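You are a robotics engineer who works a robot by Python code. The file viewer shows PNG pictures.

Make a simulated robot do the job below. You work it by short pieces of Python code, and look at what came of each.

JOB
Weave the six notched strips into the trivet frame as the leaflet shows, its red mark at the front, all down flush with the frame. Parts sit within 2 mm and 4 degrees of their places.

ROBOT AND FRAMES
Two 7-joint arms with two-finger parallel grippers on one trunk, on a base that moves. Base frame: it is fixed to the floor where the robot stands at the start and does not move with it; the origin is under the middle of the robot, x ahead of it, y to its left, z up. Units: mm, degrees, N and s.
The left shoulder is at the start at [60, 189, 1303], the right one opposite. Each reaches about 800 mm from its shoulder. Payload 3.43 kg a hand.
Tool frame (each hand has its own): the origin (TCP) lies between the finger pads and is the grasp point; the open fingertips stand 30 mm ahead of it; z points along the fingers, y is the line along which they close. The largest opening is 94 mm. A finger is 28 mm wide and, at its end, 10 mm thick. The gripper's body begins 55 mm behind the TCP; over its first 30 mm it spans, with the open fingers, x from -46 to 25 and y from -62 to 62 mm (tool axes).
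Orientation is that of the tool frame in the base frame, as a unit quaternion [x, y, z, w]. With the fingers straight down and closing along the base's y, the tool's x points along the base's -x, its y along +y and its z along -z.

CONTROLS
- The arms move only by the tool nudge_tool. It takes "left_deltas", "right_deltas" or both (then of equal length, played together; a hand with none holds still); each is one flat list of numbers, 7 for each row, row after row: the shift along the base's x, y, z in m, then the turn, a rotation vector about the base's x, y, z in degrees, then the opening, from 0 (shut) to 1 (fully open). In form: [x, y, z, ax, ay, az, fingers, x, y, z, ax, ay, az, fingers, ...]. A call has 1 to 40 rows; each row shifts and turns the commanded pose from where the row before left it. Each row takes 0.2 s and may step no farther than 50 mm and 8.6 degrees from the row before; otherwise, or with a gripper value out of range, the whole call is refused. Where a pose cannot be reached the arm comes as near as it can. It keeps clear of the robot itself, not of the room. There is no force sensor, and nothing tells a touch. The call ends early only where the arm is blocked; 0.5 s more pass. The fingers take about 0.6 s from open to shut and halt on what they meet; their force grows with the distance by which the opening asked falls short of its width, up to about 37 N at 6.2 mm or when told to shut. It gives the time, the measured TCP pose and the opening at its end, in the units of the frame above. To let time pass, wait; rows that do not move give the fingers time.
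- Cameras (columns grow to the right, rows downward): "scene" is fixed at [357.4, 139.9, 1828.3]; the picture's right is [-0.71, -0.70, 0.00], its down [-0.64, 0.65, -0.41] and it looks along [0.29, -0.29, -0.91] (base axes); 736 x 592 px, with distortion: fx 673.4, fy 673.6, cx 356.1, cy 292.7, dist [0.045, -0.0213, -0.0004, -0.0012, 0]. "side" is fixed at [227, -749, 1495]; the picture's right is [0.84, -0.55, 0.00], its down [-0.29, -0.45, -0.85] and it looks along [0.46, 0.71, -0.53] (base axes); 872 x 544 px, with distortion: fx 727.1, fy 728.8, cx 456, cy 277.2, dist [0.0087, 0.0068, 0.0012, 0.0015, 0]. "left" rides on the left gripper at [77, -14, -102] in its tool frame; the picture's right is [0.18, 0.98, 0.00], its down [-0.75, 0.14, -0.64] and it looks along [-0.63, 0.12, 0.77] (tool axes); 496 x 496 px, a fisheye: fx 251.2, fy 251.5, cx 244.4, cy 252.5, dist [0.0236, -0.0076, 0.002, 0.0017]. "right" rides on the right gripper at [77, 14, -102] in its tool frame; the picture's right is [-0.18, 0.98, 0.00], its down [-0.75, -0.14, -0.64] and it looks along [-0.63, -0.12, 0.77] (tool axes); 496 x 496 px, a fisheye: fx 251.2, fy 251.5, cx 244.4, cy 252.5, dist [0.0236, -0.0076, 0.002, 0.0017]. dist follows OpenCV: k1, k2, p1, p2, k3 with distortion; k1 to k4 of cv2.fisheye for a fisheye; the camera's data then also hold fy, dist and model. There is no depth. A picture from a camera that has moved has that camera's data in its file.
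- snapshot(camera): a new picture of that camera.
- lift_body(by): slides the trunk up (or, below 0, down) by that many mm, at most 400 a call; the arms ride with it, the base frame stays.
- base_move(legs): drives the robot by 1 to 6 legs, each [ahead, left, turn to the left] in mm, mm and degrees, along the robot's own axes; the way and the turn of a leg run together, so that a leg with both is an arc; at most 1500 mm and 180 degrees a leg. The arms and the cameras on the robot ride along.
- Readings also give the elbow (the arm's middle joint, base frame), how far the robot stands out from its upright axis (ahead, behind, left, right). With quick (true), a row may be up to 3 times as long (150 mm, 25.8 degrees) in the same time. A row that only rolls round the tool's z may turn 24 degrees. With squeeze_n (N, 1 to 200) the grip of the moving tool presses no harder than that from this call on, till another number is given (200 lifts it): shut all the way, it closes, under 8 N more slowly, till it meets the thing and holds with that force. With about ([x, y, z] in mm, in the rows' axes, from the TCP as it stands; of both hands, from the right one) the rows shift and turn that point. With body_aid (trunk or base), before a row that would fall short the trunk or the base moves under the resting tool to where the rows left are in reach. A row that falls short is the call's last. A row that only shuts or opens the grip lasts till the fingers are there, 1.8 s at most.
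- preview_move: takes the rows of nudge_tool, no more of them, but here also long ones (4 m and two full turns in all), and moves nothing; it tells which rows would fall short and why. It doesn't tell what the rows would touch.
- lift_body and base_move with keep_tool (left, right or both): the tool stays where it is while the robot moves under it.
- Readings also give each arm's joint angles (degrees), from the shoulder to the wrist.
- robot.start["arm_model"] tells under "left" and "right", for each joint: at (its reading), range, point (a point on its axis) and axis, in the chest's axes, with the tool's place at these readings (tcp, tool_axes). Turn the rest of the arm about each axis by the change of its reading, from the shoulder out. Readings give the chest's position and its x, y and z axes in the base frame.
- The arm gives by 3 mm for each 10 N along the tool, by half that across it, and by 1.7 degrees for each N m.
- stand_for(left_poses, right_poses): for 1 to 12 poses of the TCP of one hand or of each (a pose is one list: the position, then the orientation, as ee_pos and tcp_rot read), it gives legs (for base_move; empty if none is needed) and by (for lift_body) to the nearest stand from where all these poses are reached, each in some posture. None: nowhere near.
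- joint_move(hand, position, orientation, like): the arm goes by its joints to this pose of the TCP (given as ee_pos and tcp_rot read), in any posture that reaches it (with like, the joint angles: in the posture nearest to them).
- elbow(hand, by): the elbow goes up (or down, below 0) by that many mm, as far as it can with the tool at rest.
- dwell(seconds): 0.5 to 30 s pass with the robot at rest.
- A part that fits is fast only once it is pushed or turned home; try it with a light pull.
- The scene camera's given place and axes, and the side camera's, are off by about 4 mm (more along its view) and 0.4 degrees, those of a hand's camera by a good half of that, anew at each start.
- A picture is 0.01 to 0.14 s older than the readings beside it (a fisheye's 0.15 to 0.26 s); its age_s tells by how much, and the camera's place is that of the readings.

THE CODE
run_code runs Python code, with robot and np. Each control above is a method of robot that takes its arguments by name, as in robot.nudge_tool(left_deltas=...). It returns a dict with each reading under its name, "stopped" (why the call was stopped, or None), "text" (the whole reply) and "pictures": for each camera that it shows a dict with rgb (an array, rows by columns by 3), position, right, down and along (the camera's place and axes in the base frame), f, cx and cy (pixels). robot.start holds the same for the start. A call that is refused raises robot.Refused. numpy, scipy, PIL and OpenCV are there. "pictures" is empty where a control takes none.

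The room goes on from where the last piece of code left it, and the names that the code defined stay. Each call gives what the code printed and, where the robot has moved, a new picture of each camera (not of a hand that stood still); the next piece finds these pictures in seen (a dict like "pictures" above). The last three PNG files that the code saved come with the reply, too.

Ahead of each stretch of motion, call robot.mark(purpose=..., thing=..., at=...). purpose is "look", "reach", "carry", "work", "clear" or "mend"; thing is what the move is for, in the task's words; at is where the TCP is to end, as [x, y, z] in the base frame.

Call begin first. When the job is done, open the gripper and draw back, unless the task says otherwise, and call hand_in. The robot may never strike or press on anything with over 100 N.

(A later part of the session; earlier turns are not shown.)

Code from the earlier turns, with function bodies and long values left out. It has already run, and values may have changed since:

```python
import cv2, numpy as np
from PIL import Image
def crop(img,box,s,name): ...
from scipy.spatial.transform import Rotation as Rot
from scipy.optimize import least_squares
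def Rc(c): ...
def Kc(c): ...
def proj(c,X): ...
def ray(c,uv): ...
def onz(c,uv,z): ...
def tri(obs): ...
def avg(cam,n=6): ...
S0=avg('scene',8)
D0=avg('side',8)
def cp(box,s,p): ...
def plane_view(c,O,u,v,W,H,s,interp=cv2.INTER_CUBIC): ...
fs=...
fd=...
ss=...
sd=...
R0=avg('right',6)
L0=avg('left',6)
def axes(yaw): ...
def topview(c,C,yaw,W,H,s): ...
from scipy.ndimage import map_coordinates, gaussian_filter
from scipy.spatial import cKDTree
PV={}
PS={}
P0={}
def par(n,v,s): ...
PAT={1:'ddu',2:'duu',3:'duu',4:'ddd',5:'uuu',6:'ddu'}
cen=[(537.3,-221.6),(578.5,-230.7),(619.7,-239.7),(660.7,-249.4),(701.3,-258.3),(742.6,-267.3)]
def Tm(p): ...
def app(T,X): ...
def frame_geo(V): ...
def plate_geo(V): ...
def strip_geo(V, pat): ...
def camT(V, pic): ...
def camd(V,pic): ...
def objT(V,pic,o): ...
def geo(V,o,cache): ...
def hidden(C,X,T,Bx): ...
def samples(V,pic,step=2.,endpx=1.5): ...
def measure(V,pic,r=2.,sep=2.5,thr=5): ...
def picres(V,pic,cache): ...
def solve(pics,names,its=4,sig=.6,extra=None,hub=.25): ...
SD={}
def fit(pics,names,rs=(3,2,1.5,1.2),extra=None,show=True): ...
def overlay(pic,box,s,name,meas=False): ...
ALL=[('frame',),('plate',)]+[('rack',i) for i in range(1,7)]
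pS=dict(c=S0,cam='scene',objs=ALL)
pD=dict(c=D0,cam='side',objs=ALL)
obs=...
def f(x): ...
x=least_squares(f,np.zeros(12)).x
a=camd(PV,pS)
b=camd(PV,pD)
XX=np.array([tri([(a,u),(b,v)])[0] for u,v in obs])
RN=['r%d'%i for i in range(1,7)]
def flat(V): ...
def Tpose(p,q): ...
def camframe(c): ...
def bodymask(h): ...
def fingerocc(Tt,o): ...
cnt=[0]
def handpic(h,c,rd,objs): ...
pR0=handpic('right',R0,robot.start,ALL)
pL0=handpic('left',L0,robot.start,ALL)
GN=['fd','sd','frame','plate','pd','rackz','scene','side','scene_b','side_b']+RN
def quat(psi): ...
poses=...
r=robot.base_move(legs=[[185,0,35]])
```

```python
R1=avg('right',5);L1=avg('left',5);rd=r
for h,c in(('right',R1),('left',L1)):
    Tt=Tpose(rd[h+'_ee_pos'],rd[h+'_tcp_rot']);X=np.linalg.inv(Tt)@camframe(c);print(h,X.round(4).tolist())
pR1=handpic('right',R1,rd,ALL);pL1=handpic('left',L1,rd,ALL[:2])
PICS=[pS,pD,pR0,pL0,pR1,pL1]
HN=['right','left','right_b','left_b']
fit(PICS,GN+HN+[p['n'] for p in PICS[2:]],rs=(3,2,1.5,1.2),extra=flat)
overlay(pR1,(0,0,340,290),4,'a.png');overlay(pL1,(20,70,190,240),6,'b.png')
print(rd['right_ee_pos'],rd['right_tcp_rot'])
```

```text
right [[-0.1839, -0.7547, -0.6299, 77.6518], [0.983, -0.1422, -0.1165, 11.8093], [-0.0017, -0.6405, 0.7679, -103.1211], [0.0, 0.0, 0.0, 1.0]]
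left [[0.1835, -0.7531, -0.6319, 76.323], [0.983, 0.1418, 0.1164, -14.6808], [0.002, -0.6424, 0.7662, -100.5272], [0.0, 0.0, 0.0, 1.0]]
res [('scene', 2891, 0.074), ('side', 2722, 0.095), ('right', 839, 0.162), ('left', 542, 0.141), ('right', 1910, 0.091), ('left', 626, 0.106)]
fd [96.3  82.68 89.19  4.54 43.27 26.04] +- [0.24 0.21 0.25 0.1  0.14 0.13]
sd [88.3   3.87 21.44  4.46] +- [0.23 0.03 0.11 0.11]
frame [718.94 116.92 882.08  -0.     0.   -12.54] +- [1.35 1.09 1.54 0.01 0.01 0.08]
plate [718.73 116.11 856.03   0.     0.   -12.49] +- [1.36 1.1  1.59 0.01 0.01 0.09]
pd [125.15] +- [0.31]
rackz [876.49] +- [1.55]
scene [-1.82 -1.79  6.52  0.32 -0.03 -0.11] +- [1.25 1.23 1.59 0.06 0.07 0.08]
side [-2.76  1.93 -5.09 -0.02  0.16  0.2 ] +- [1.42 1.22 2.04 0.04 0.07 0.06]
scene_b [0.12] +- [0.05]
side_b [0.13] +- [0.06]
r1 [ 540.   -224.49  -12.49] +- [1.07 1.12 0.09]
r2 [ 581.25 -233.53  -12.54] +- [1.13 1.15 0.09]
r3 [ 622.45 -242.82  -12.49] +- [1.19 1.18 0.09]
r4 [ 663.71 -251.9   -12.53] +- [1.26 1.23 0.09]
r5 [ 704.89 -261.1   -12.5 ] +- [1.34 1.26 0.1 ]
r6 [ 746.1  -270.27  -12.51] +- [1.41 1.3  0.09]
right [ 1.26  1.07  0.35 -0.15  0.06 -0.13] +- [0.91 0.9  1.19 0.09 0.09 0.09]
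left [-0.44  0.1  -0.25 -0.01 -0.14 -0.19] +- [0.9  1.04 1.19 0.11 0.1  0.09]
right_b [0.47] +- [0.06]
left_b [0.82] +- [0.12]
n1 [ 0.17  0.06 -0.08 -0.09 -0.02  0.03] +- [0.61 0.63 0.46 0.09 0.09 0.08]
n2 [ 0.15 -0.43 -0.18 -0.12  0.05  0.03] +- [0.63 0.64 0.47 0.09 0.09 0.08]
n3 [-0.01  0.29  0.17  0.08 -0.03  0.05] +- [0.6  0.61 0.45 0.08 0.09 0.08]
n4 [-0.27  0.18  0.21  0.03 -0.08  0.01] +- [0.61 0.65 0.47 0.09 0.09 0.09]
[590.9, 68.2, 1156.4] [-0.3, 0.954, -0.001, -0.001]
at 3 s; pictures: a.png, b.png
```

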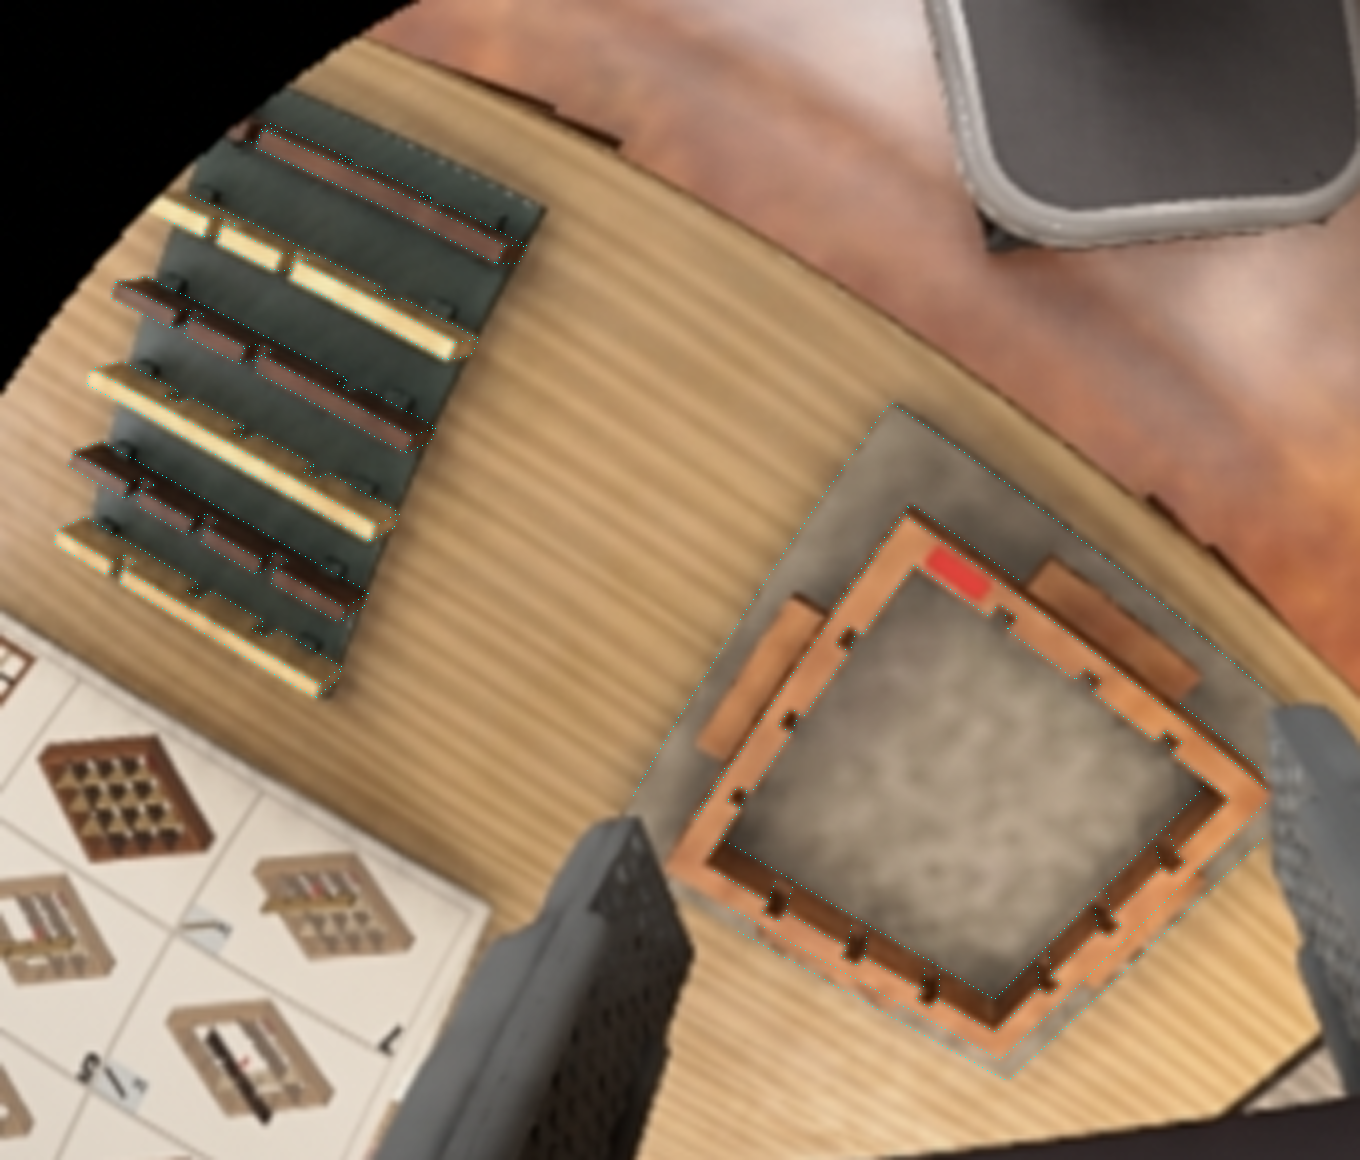

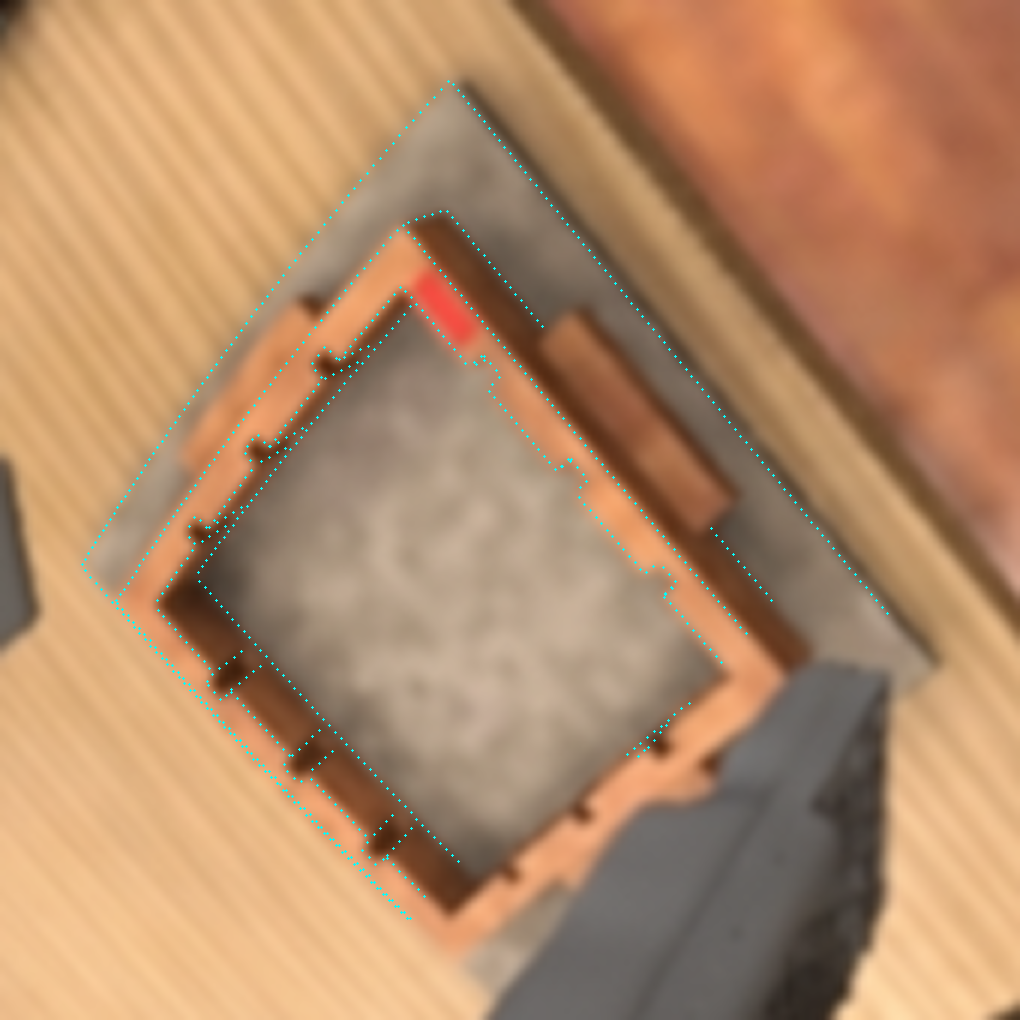

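```python
az=np.radians(10.6);ti=np.radians(40)
XN=np.eye(4);XN[:3,0]=[-np.sin(az),np.cos(az),0];XN[:3,2]=[-np.sin(ti)*np.cos(az),-np.sin(ti)*np.sin(az),np.cos(ti)];XN[:3,1]=np.cross(XN[:3,2],XN[:3,0]);XN[:3,3]=[77,14.4,-102]
def toolof(c): return camframe(c)@np.linalg.inv(XN)
RD=Rot.from_quat([0,1,0,0]).as_matrix()
def desc(T): return np.r_[T[:3,3],Rot.from_matrix(T[:3,:3]@RD.T).as_euler('xyz',degrees=True)]
def tool(p,psi):
    T=np.eye(4);T[:3,:3]=Rot.from_quat(quat(psi)).as_matrix();T[:3,3]=p;return T
print(desc(toolof(R0)),desc(toolof(R1)))
def mkrows(T0,T1,via=(),op=(1,1),opf=(0,1),rotf=(0,1),vmax=45,acc=14,vend=None,rad=40,rmax=8.2):
    pts=[T0[:3,3]]+[np.array(v,float) for v in via]+[T1[:3,3]];poly=[pts[0]]
    for i in range(1,len(pts)-1):
        a,b,c=pts[i-1:i+2];la=np.linalg.norm(a-b);lc=np.linalg.norm(c-b)
        ra=min(rad,la*(.5 if i>1 else .6));rc=min(rad,lc*(.5 if i<len(pts)-2 else .6))
        A=b+(a-b)/la*ra;C=b+(c-b)/lc*rc
        for t in np.linspace(0,1,15): poly.append((1-t)**2*A+2*t*(1-t)*b+t*t*C)
    poly=np.array(poly+[pts[-1]]);s=np.r_[0,np.cumsum(np.linalg.norm(np.diff(poly,axis=0),axis=1)+1e-9)];Lt=s[-1]
    rv=Rot.from_matrix(T1[:3,:3]@T0[:3,:3].T).as_rotvec(degrees=True);ang=np.linalg.norm(rv)
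    g=np.linspace(0,Lt,2001);gm=(g[1:]+g[:-1])/2
    v=np.minimum(vmax,np.minimum(np.sqrt(2*acc*gm),np.sqrt(2*(vend or acc)*(Lt-gm))))
    if ang>1e-6:
        k=(gm>=rotf[0]*Lt)&(gm<=rotf[1]*Lt);v[k]=np.minimum(v[k],rmax*(rotf[1]-rotf[0])*Lt/ang)
    t=np.r_[0,np.cumsum(np.diff(g)/v)];n=max(int(np.ceil(t[-1])),1);sk=np.interp(np.linspace(0,t[-1],n+1),t,g)
    Pp=np.stack([np.interp(sk,s,poly[:,k]) for k in range(3)],1);fr=sk/Lt
    ro=np.clip((fr-rotf[0])/(rotf[1]-rotf[0]),0,1);o=op[0]+(op[1]-op[0])*np.clip((fr-opf[0])/(opf[1]-opf[0]),0,1)
    return np.c_[np.diff(Pp,axis=0)/1000,np.diff(ro)[:,None]*rv,o[1:]]
LOG=[]
def run(rows,**kw):
    global rd,CMD,TT,RC
    rows=np.array(rows,float).reshape(-1,7)
    rd=robot.nudge_tool(right_deltas=[float(x) for x in rows.ravel()],**kw)
    for w in rows:
        CMD[:3,3]+=w[:3]*1000;CMD[:3,:3]=Rot.from_rotvec(w[3:6],degrees=True).as_matrix()@CMD[:3,:3]
    RC=robot.snapshot(camera='right')['pictures']['right'];TT=toolof(RC)
    print('t',rd['time'],'stopped',rd['stopped'],'rows',len(rows),'open',rd['right_opening'],'\n cmd ',desc(CMD),'\n tool',desc(TT),'\n read',rd['right_ee_pos'],rd['right_joint angles'],rd['chest position'],rd['robot x, y, heading'])
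    LOG.append((CMD.copy(),TT.copy(),rd))
CMD=toolof(R1).copy();TT=CMD.copy()
OFF=21.65;GZ=14.
def grasp_pose(i,dz=0):
    r=PV['r%d'%i];ex,ey=axes(r[2]);return tool(np.array([r[0],r[1],PV['rackz'][0]+GZ+dz])-OFF*ey,r[2]+90)
G=grasp_pose(5,40)
rows=mkrows(CMD,G,via=[G[:3,3]+[0,0,60]],op=(1,.32),opf=(.2,.8),rotf=(0,.85),rad=60)
print(rows.round(4))
print(robot.preview_move(right_deltas=[float(x) for x in rows.ravel()])['text'])
# reach of all later poses
fr=PV['frame'];ex,ey=axes(fr[5]);seq=[grasp_pose(6),tool(fr[:3]+ex*43+[0,0,80],77.5),tool(fr[:3]+ey*43+ex*22+[0,0,80],167.5),tool(fr[:3]+ey*43+ex*22+[0,0,14],167.5),grasp_pose(1),grasp_pose(6,80)]
rr=[];A=CMD
for B in seq:
    rr+=list((B[:3,3]-A[:3,3])/1000)+list(Rot.from_matrix(B[:3,:3]@A[:3,:3].T).as_rotvec(degrees=True))+[.3];A=B
print(robot.preview_move(right_deltas=[float(x) for x in rr])['text'])
```

```text
[ 346.67 -227.91 1157.61    0.05    0.13   -0.  ] [ 591.51   65.75 1157.3     0.05    0.29   34.92]
[[ 0.   -0.01 -0.    0.   -0.    0.77  1.  ]
 [ 0.01 -0.02 -0.01  0.01 -0.01  2.13  1.  ]
 [ 0.01 -0.03 -0.01  0.02 -0.02  3.5   1.  ]
 [ 0.01 -0.04 -0.02  0.02 -0.02  4.59  0.98]
 [ 0.01 -0.04 -0.02  0.02 -0.02  4.69  0.87]
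 [ 0.01 -0.04 -0.02  0.02 -0.02  4.69  0.77]
 [ 0.01 -0.04 -0.02  0.02 -0.02  4.69  0.66]
 [ 0.01 -0.04 -0.02  0.02 -0.02  4.69  0.55]
 [ 0.01 -0.04 -0.02  0.02 -0.02  4.69  0.45]
 [ 0.01 -0.04 -0.02  0.02 -0.02  4.69  0.34]
 [ 0.01 -0.03 -0.03  0.02 -0.02  3.48  0.32]
 [ 0.   -0.01 -0.03  0.   -0.    0.    0.32]
 [ 0.   -0.   -0.02  0.   -0.    0.    0.32]
 [ 0.    0.   -0.01  0.   -0.    0.    0.32]]
every row is in reach
every row is in reach
at 3 s; pictures: scene, side
```

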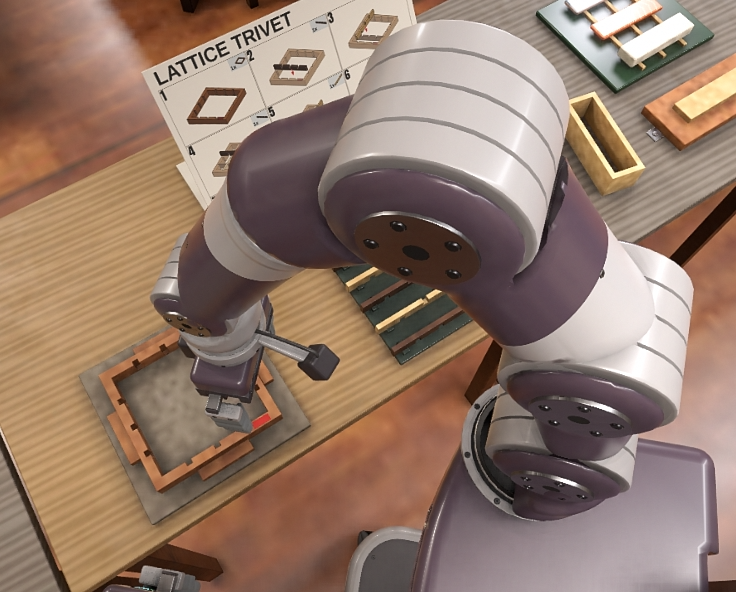

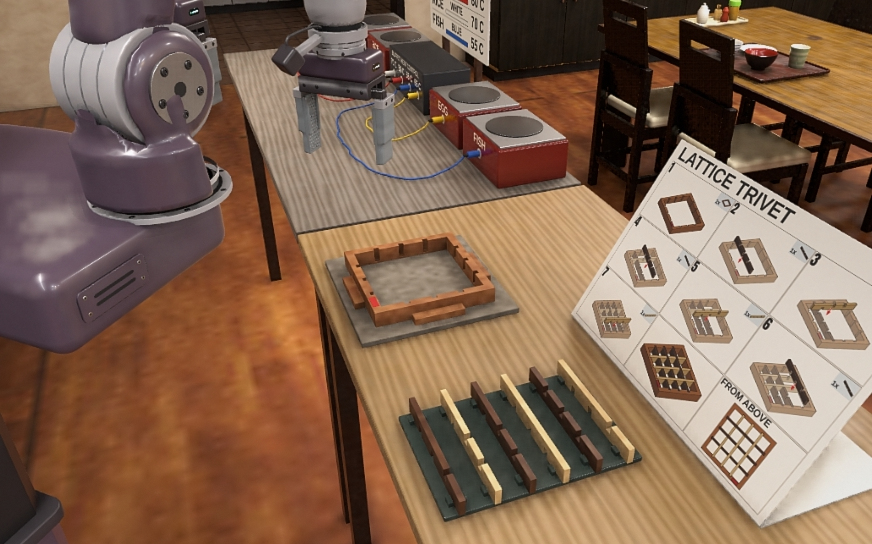

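```python
robot.mark(purpose='reach',thing='first dark strip (three notches up)',at=[float(x) for x in grasp_pose(5)[:3,3]])
run(rows)
```

```text
t 6.4 stopped None rows 14 open 29.8 
 cmd  [ 700.21 -282.23  930.49    0.      0.     77.5 ] 
 tool [ 698.59 -282.51  930.46   -0.14   -0.31   77.58] 
 read [696.7, -282.7, 929.7] [65.8, 58.9, 20.5, 80.9, 1.2, 19.7, -109.6] [178.1, 54.2, 1302.7] [177.4, 55.5, 34.9]
at 6 s; pictures: scene, right, side
```

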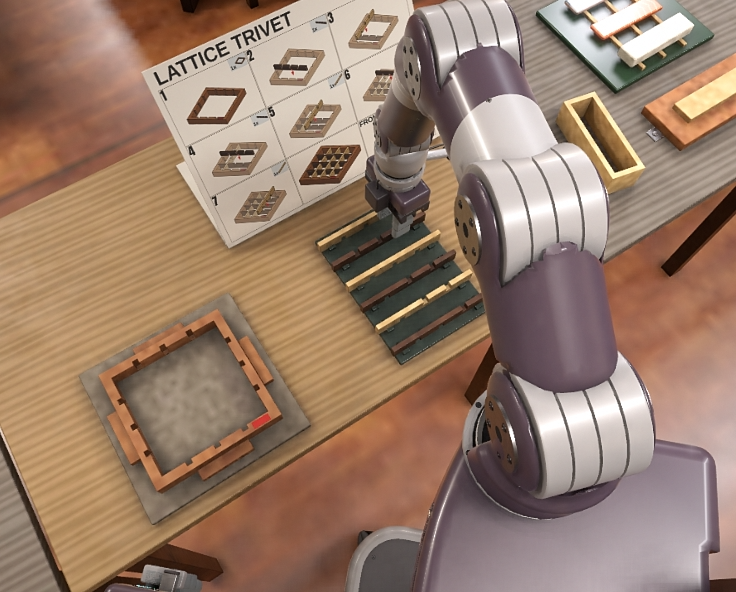

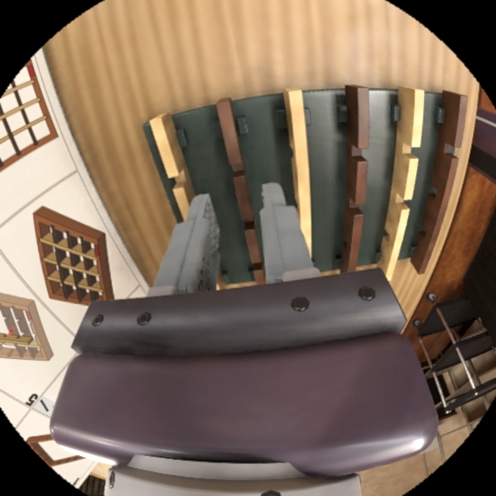

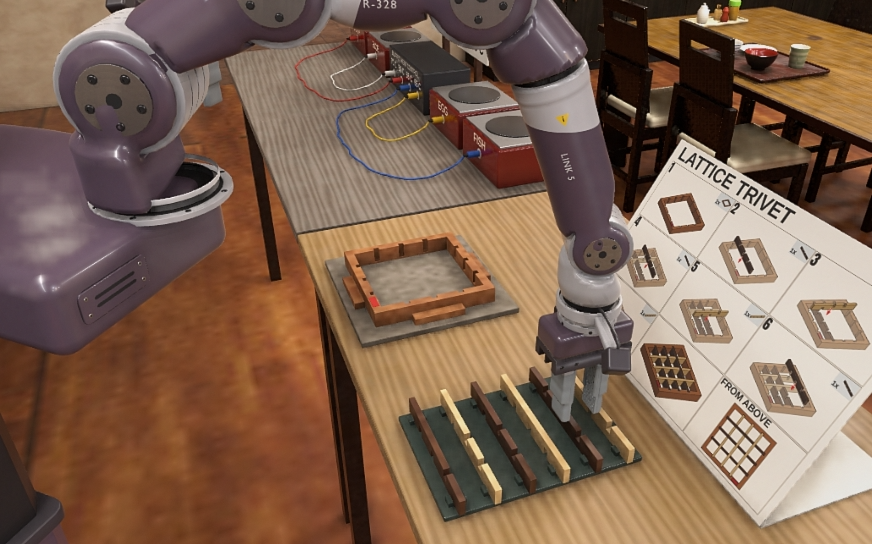

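```python
R2=avg('right',5);D2=avg('side',3);S2=avg('scene',3)
pR2=handpic('right',R2,rd,ALL[2:]);pR2['occ']=fingerocc(TT,rd['right_opening'])
PICS.append(pR2)
fit(PICS,GN+HN+[p['n'] for p in PICS[2:]],rs=(3,2,1.5,1.2),extra=flat)
def toolT(V,pic):
    T=toolof(pic['c']);d=Tm(V[pic['n']]);T2=T.copy();T2[:3,:3]=d[:3,:3]@T[:3,:3];T2[:3,3]+=d[:3,3];return T2
def drawf(pic,Tt,o,box,s,name):
    x0,y0,x1,y1=box;im=cv2.resize(pic['c']['rgb'][y0:y1,x0:x1],None,fx=s,fy=s,interpolation=cv2.INTER_CUBIC);c=camd(PV,pic)
    for sg in(-1,1):
        pl=np.array([(14,sg*o/2,-30),(14,sg*o/2,30),(-14,sg*o/2,30),(-14,sg*(o/2+10),30),(14,sg*(o/2+10),30),(14,sg*o/2,30)],float)
        for a,b in zip(pl[:-1],pl[1:]):
            for u in proj(c,app(Tt,np.linspace(a,b,15))): cv2.circle(im,(int((u[0]-x0+.5)*s),int((u[1]-y0+.5)*s)),1,(255,0,0),-1)
    Image.fromarray(im).save(name)
overlay(pR2,(130,70,480,300),4,'a.png')
drawf(pR2,toolT(PV,pR2),29.8,(140,165,330,300),7,'b.png')
drawf(dict(c=D2,cam='side'),toolT(PV,pR2),29.8,(530,350,630,440),10,'c.png')
```

```text
res [('scene', 2859, 0.075), ('side', 2724, 0.094), ('right', 840, 0.162), ('left', 549, 0.135), ('right', 1912, 0.095), ('left', 643, 0.101), ('right', 1707, 0.128)]
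fd [95.95 82.37 88.87  4.53 43.13 25.94] +- [0.16 0.14 0.18 0.1  0.11 0.12]
sd [87.97  3.86 21.42  4.4 ] +- [0.16 0.02 0.08 0.11]
frame [718.11 115.71 883.82  -0.    -0.   -12.59] +- [0.81 0.76 1.21 0.01 0.01 0.07]
plate [717.88 114.9  857.86   0.     0.   -12.54] +- [0.82 0.78 1.23 0.01 0.01 0.08]
pd [124.69] +- [0.21]
rackz [878.39] +- [1.2]
scene [-1.84 -2.2   8.27  0.31  0.02 -0.08] +- [1.2  1.17 1.44 0.06 0.07 0.07]
side [-3.85  0.87 -3.22 -0.04  0.2   0.23] +- [1.14 1.08 1.6  0.04 0.06 0.05]
scene_b [0.12] +- [0.05]
side_b [0.12] +- [0.05]
r1 [ 539.49 -224.34  -12.58] +- [0.71 0.78 0.08]
r2 [ 580.58 -233.35  -12.55] +- [0.72 0.79 0.08]
r3 [ 621.59 -242.71  -12.59] +- [0.73 0.8  0.08]
r4 [ 662.72 -251.76  -12.56] +- [0.75 0.83 0.08]
r5 [ 703.76 -261.02  -12.55] +- [0.78 0.84 0.08]
r6 [ 744.79 -270.2   -12.54] +- [0.82 0.87 0.08]
right [ 1.05  0.77  0.85 -0.19  0.1  -0.12] +- [0.7  0.85 1.04 0.07 0.08 0.08]
left [-1.04  0.26 -0.38 -0.01 -0.18 -0.16] +- [0.83 1.02 1.13 0.1  0.09 0.09]
right_b [0.46] +- [0.05]
left_b [0.82] +- [0.11]
n1 [ 0.29  0.04  0.03 -0.08 -0.07  0.01] +- [0.59 0.62 0.46 0.08 0.08 0.07]
n2 [ 0.33 -0.37 -0.17 -0.11  0.02  0.03] +- [0.62 0.63 0.47 0.09 0.09 0.08]
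n3 [-0.48 -0.    0.88 -0.   -0.04 -0.02] +- [0.55 0.58 0.39 0.07 0.08 0.07]
n4 [-0.25 -0.07  0.22 -0.01 -0.07 -0.02] +- [0.6  0.64 0.47 0.09 0.09 0.09]
n5 [ 0.15  0.39 -0.88  0.04  0.07  0.11] +- [0.61 0.62 0.41 0.08 0.08 0.07]
at 6 s; pictures: a.png, b.png, c.png
```

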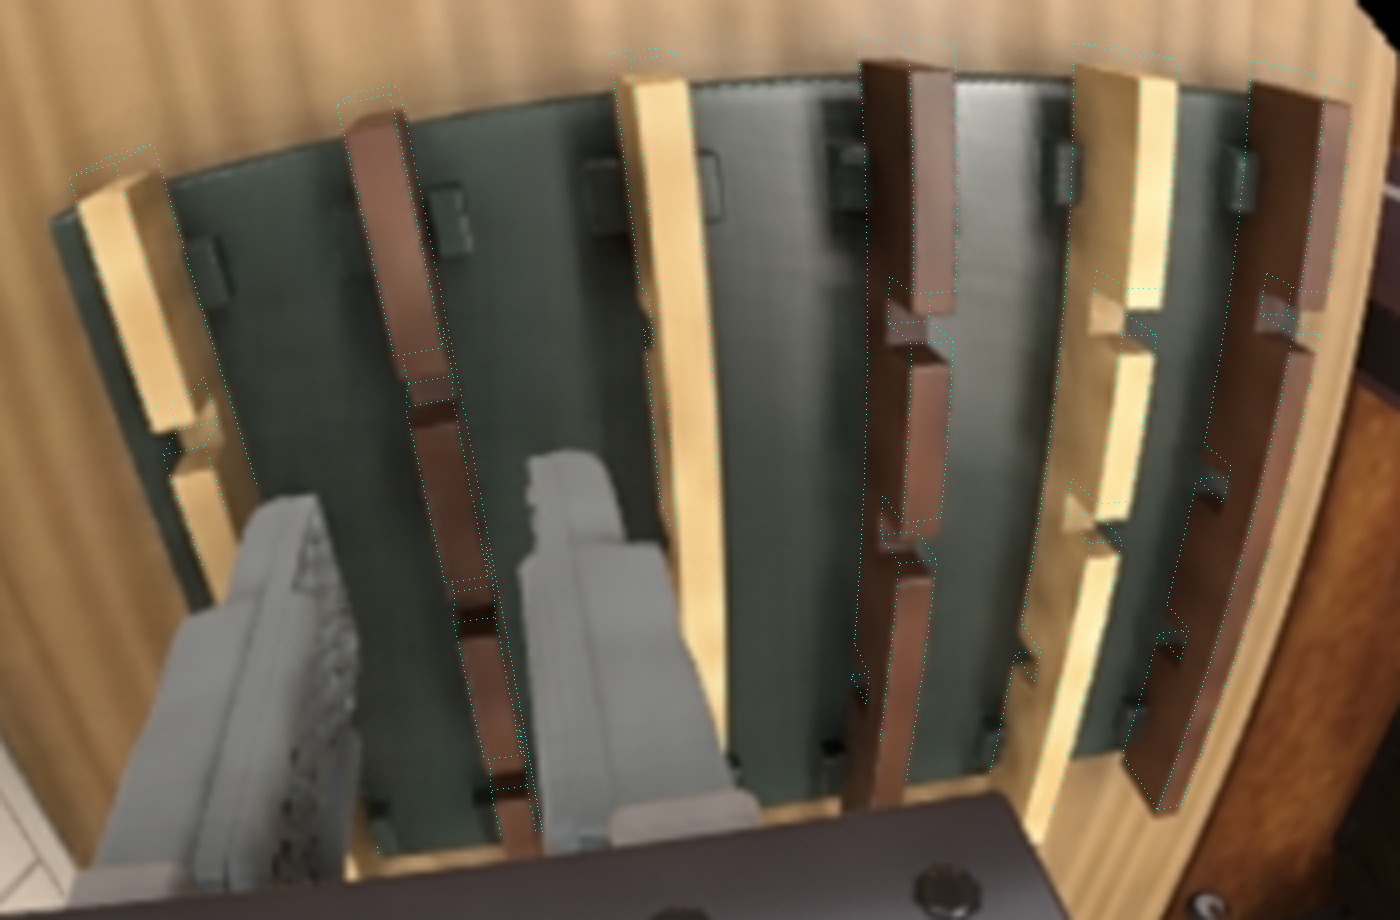

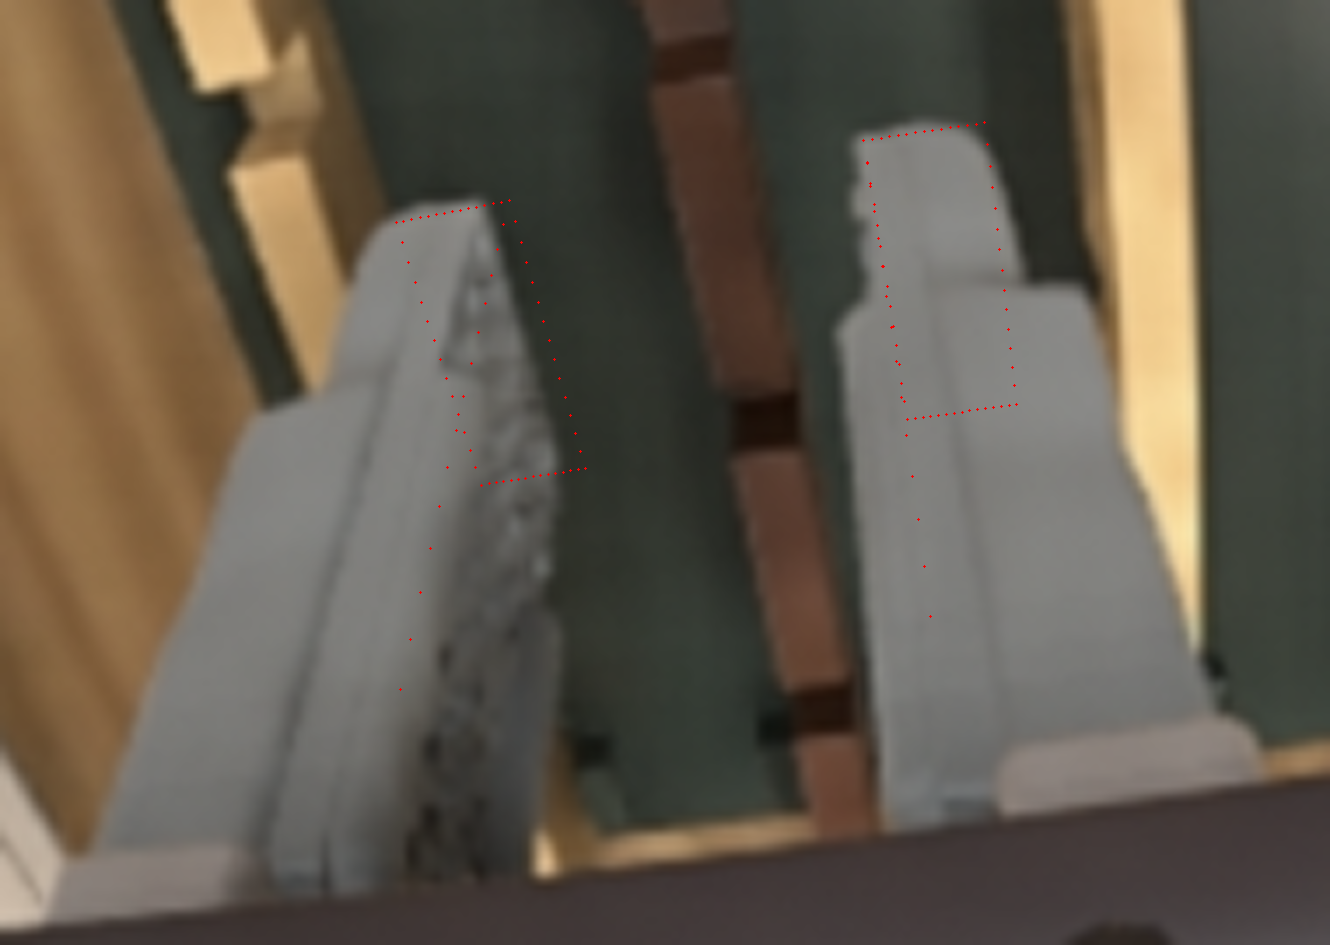

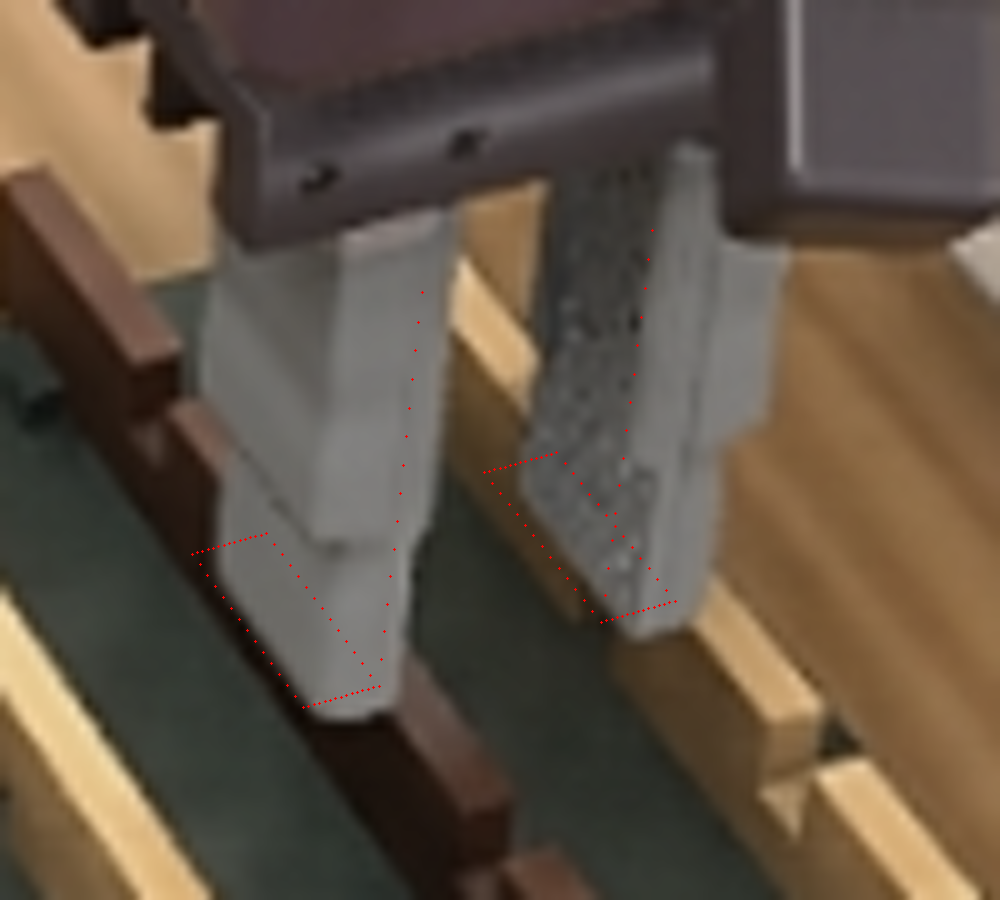

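```python
def coarse(pic,name,ranges):
    # brute-force shift of one pose parameter set, scored by edge strength
    out,uv,tg=samples(PV,pic);X=out[::2,3:6];nm=np.c_[-tg[:,1],tg[:,0]][::2]
    im=pic['c']['rgb'].astype(np.float32);im=cv2.GaussianBlur(im,(0,0),1.);gx=cv2.Sobel(im,cv2.CV_32F,1,0);gy=cv2.Sobel(im,cv2.CV_32F,0,1)
    best=None;p0=PV[name].copy()
    import itertools
    for d in itertools.product(*ranges):
        V=dict(PV);V[name]=p0+np.r_[d,0,0,0];u=proj(camd(V,pic),X).round().astype(int);u[:,0]=u[:,0].clip(0,im.shape[1]-1);u[:,1]=u[:,1].clip(0,im.shape[0]-1)
        s=np.sqrt(np.linalg.norm(gx[u[:,1],u[:,0]]*nm[:,:1]+gy[u[:,1],u[:,0]]*nm[:,1:],axis=1)).mean()
        if best is None or s>best[0]: best=(s,V[name])
    PV[name]=best[1];print('coarse',best[1]-p0)
g=np.arange(-5,5.1,.7);coarse(pR2,pR2['n'],[g,g,np.arange(-3,3.1,1)])
for p in PICS[2:]: PS[p['n']]=np.array([1.5,1.5,1.5,.2,.2,.2])
fit(PICS,GN+HN+[p['n'] for p in PICS[2:]],rs=(2,1.5,1.2),extra=flat)
overlay(pR2,(130,70,480,300),4,'a.png')
drawf(pR2,toolT(PV,pR2),29.8,(140,165,330,300),7,'b.png')
drawf(dict(c=D2,cam='side'),toolT(PV,pR2),29.8,(530,350,630,440),10,'c.png')
```

```text
coarse [-0.8 -3.6  0.   0.   0.   0. ]
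res [('scene', 2894, 0.078), ('side', 2718, 0.094), ('right', 863, 0.159), ('left', 546, 0.136), ('right', 1910, 0.094), ('left', 626, 0.098), ('right', 2035, 0.129)]
fd [96.05 82.47 88.96  4.53 43.09 25.96] +- [0.24 0.2  0.24 0.1  0.12 0.13]
sd [88.02  3.86 21.45  4.44] +- [0.22 0.02 0.09 0.05]
frame [717.39 117.57 883.98  -0.     0.   -12.47] +- [1.21 1.15 1.5  0.01 0.01 0.09]
plate [717.19 116.77 858.     0.    -0.   -12.42] +- [1.21 1.16 1.54 0.01 0.01 0.09]
pd [124.83] +- [0.31]
rackz [878.31] +- [1.49]
scene [-1.23 -1.51  6.91  0.29 -0.07 -0.17] +- [1.3  1.24 1.84 0.06 0.07 0.08]
side [-3.46  0.96 -2.89  0.01  0.1   0.16] +- [1.32 1.2  2.05 0.04 0.07 0.06]
scene_b [0.12] +- [0.05]
side_b [0.12] +- [0.05]
r1 [ 539.32 -223.18  -12.46] +- [0.96 1.03 0.09]
r2 [ 580.47 -232.18  -12.44] +- [0.99 1.05 0.09]
r3 [ 621.59 -241.28  -12.49] +- [1.03 1.07 0.09]
r4 [ 662.76 -250.22  -12.45] +- [1.07 1.1  0.09]
r5 [ 703.85 -259.45  -12.47] +- [1.12 1.12 0.09]
r6 [ 744.95 -268.39  -12.47] +- [1.18 1.16 0.1 ]
right [ 1.07  0.1  -0.1  -0.16  0.14 -0.12] +- [0.92 0.98 1.26 0.1  0.1  0.1 ]
left [-0.2   0.23 -1.   -0.01 -0.05 -0.15] +- [1.04 1.11 1.36 0.12 0.12 0.11]
right_b [0.44] +- [0.05]
left_b [0.83] +- [0.11]
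n1 [ 0.96  0.59 -0.   -0.11 -0.1   0.09] +- [1.04 1.12 1.09 0.11 0.13 0.11]
n2 [ 0.39 -0.85 -0.34 -0.16  0.03  0.1 ] +- [1.18 1.17 1.17 0.12 0.15 0.12]
n3 [-0.08  1.25  1.37  0.06 -0.05  0.09] +- [0.96 1.01 0.9  0.1  0.11 0.1 ]
n4 [-0.7   0.19  0.97 -0.   -0.12  0.05] +- [1.09 1.26 1.21 0.14 0.14 0.12]
n5 [-0.01 -1.29 -1.25  0.13  0.06  0.14] +- [1.07 1.1  0.96 0.11 0.1  0.1 ]
at 6 s; pictures: a.png, b.png, c.png
```

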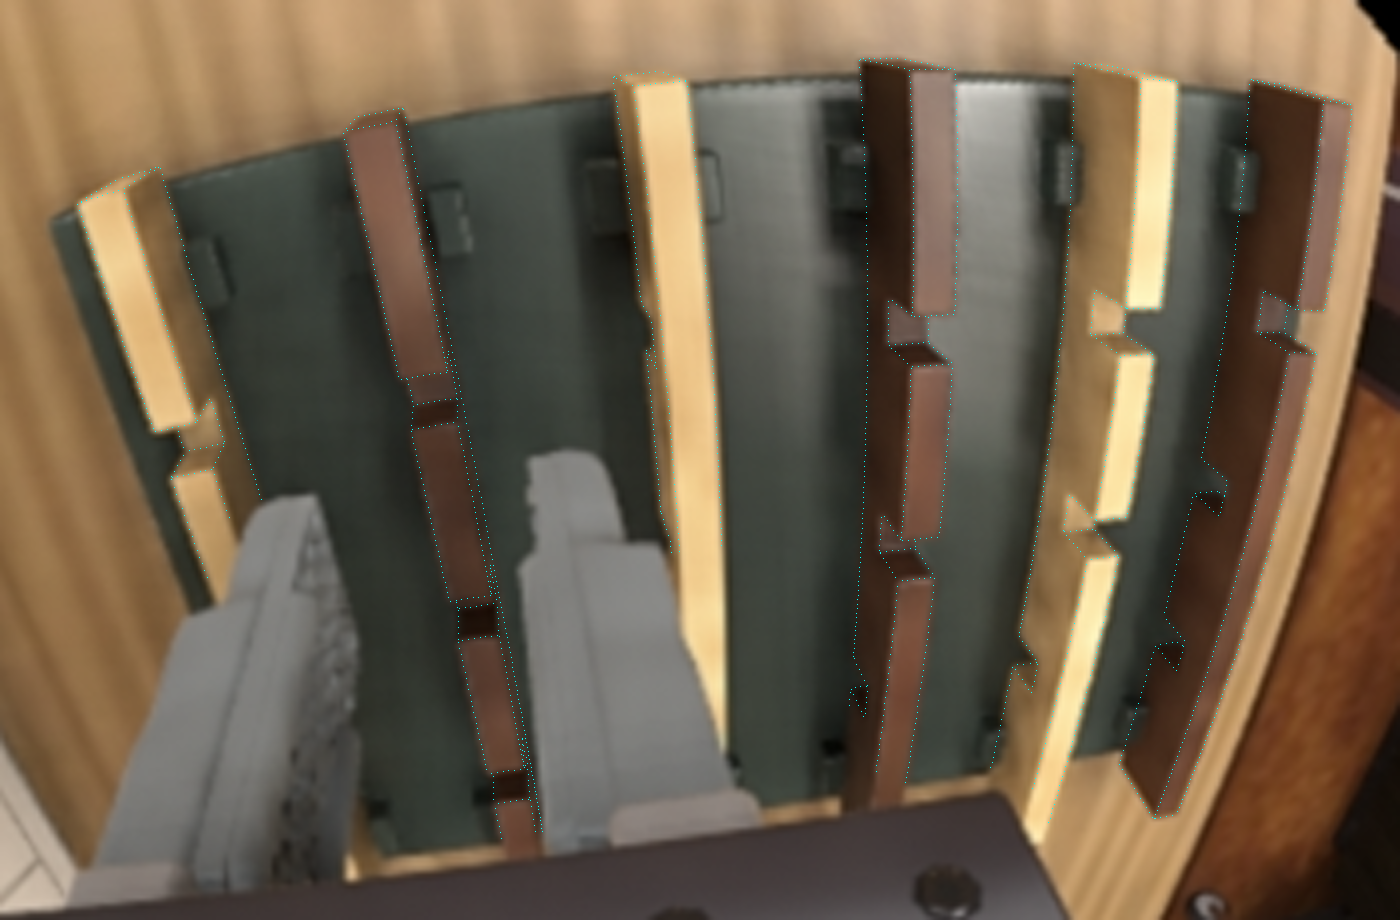

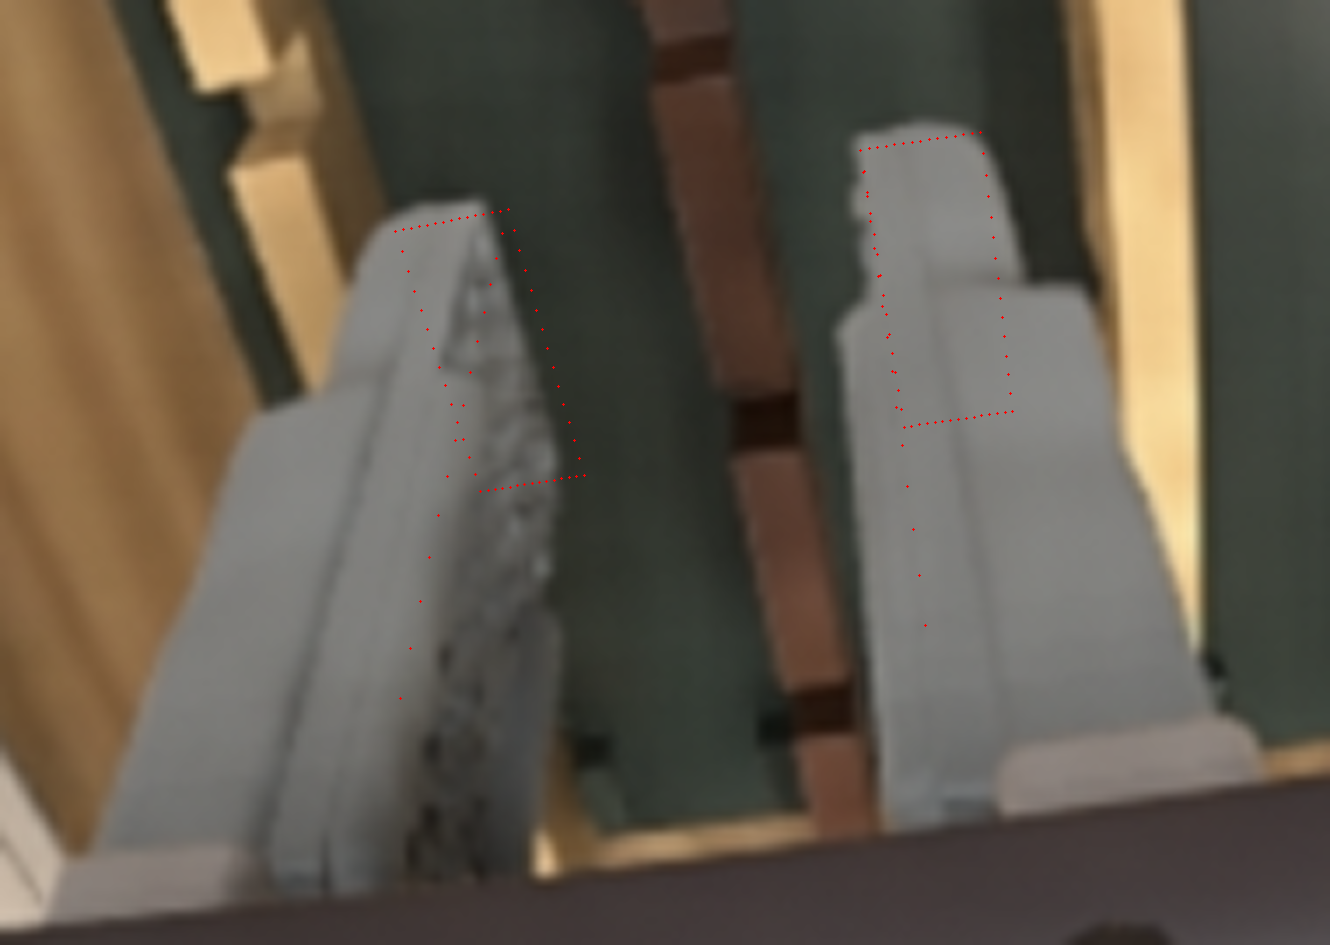

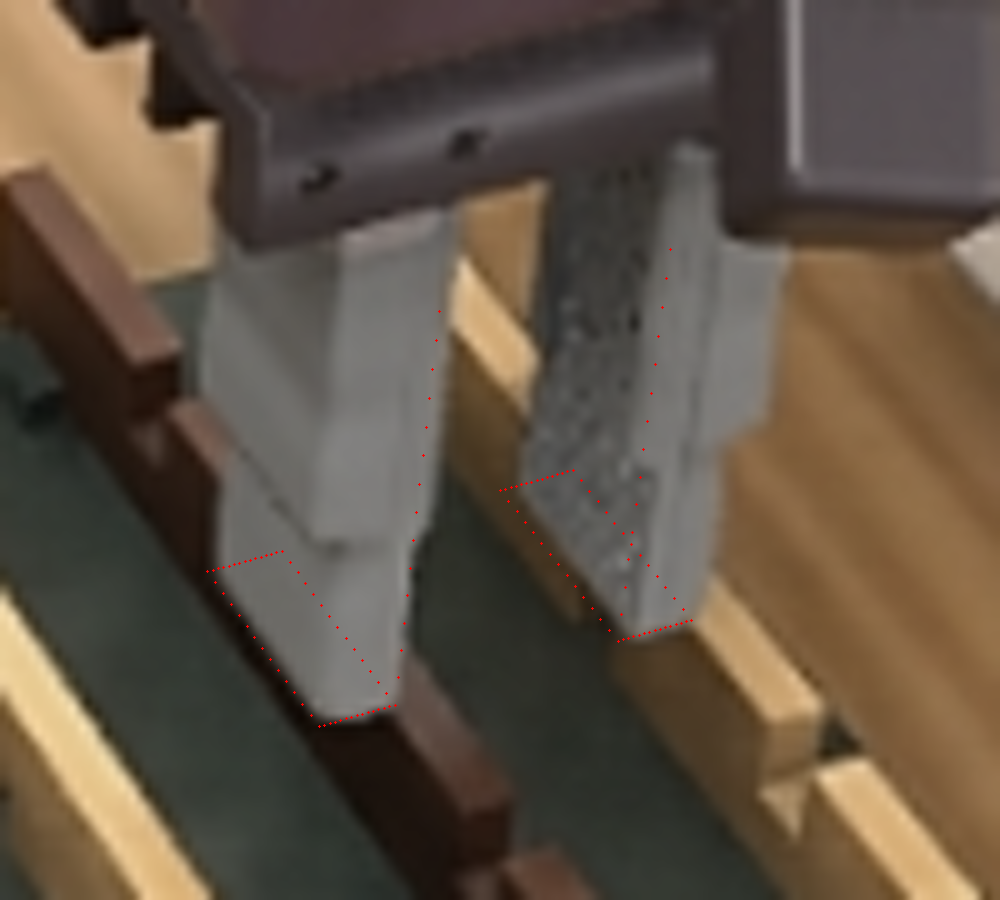

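```python
par('fe',[0.5],[1.5])
def tipres(V):
    c=camd(V,pR2);T=toolT(V,pR2);a=14.9+V['fe'][0]
    u=proj(c,app(T,np.array([(14,-a,30),(14,a,30),(-14,-a,30.)])))
    q=np.array([cp((140,165),7,p) for p in[(487,198),(856,133),(560,468)]])
    return list(((u-q)/[.4,1.]).ravel())
def extra(V): return flat(V)+tipres(V)
fit(PICS,GN+HN+['fe']+[p['n'] for p in PICS[2:]],rs=(1.5,1.2),extra=extra)
print(np.array(tipres(PV)))
TV=toolT(PV,pR2);print(desc(TV),desc(grasp_pose(5)))
```

```text
res [('scene', 2896, 0.077), ('side', 2720, 0.093), ('right', 860, 0.157), ('left', 541, 0.133), ('right', 1900, 0.092), ('left', 631, 0.1), ('right', 2036, 0.129)]
fd [95.96 82.39 88.87  4.52 43.05 25.94] +- [0.23 0.2  0.24 0.1  0.12 0.13]
sd [87.93  3.85 21.43  4.44] +- [0.21 0.02 0.09 0.04]
frame [717.08 118.24 884.58  -0.     0.   -12.44] +- [1.11 1.07 1.41 0.01 0.01 0.09]
plate [716.89 117.43 858.63   0.    -0.   -12.4 ] +- [1.12 1.08 1.45 0.01 0.01 0.09]
pd [124.71] +- [0.3]
rackz [878.91] +- [1.4]
scene [-1.5  -1.28  7.07  0.28 -0.08 -0.2 ] +- [1.28 1.18 1.82 0.06 0.07 0.08]
side [-3.65  0.33 -1.67  0.01  0.08  0.14] +- [1.25 1.08 1.9  0.03 0.07 0.06]
scene_b [0.12] +- [0.05]
side_b [0.12] +- [0.05]
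r1 [ 539.35 -222.27  -12.42] +- [0.86 0.85 0.09]
r2 [ 580.46 -231.24  -12.41] +- [0.89 0.86 0.09]
r3 [ 621.54 -240.31  -12.46] +- [0.93 0.88 0.09]
r4 [ 662.67 -249.23  -12.43] +- [0.98 0.9  0.09]
r5 [ 703.72 -258.42  -12.44] +- [1.03 0.93 0.09]
r6 [ 744.78 -267.35  -12.44] +- [1.1  0.95 0.1 ]
right [ 2.17  1.01  0.06 -0.15  0.16 -0.14] +- [0.21 0.43 1.2  0.1  0.1  0.1 ]
left [-0.    0.35 -1.02 -0.02 -0.03 -0.16] +- [1.02 1.1  1.34 0.12 0.11 0.11]
right_b [0.44] +- [0.05]
left_b [0.83] +- [0.12]
fe [0.83] +- [0.19]
n1 [ 0.45  0.49 -0.03 -0.12 -0.07  0.09] +- [0.98 1.04 1.08 0.11 0.13 0.11]
n2 [ 0.43 -0.65 -0.28 -0.15  0.02  0.12] +- [1.17 1.16 1.17 0.12 0.15 0.12]
n3 [-0.34  0.6   1.18  0.05 -0.05  0.08] +- [0.89 0.89 0.89 0.1  0.11 0.1 ]
n4 [-0.73  0.28  1.02  0.   -0.13  0.06] +- [1.07 1.25 1.2  0.14 0.13 0.12]
n5 [ 0.63 -1.38 -1.29  0.15  0.05  0.14] +- [0.92 1.02 0.95 0.11 0.1  0.1 ]
[-0.71  0.28  0.14  0.5   0.94 -0.28]
[ 699.22 -283.89  929.17   -0.06   -0.45   77.72] [ 699.06 -279.56  892.91    0.      0.     77.56]
at 6 s; pictures: none, as the robot has not moved
```

```python
G=grasp_pose(5)
rows=mkrows(TV,G,op=(.32,.32),acc=8,vmax=15)
rows=np.vstack([rows,[0,0,0,0,0,0,0]])
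print(rows.round(4))
CMD=TV.copy()
run(rows)
```

```text
[[-0.    0.   -0.   -0.04  0.01 -0.01  0.32]
 [-0.    0.   -0.01 -0.1   0.04 -0.04  0.32]
 [-0.    0.   -0.01 -0.15  0.05 -0.06  0.32]
 [-0.    0.   -0.01 -0.1   0.04 -0.04  0.32]
 [-0.    0.   -0.   -0.04  0.01 -0.01  0.32]
 [ 0.    0.    0.    0.    0.    0.    0.  ]]
t 8.3 stopped None rows 6 open 6.9 
 cmd  [ 699.06 -279.56  892.91    0.      0.     77.56] 
 tool [ 697.57 -277.18  894.95    0.08    0.32   77.49] 
 read [696.5, -275.8, 895.1] [65.0, 64.6, 21.0, 77.0, -0.9, 17.4, -106.9] [178.3, 54.2, 1302.7] [177.4, 55.5, 34.9]
at 8 s; pictures: scene, right, side
```

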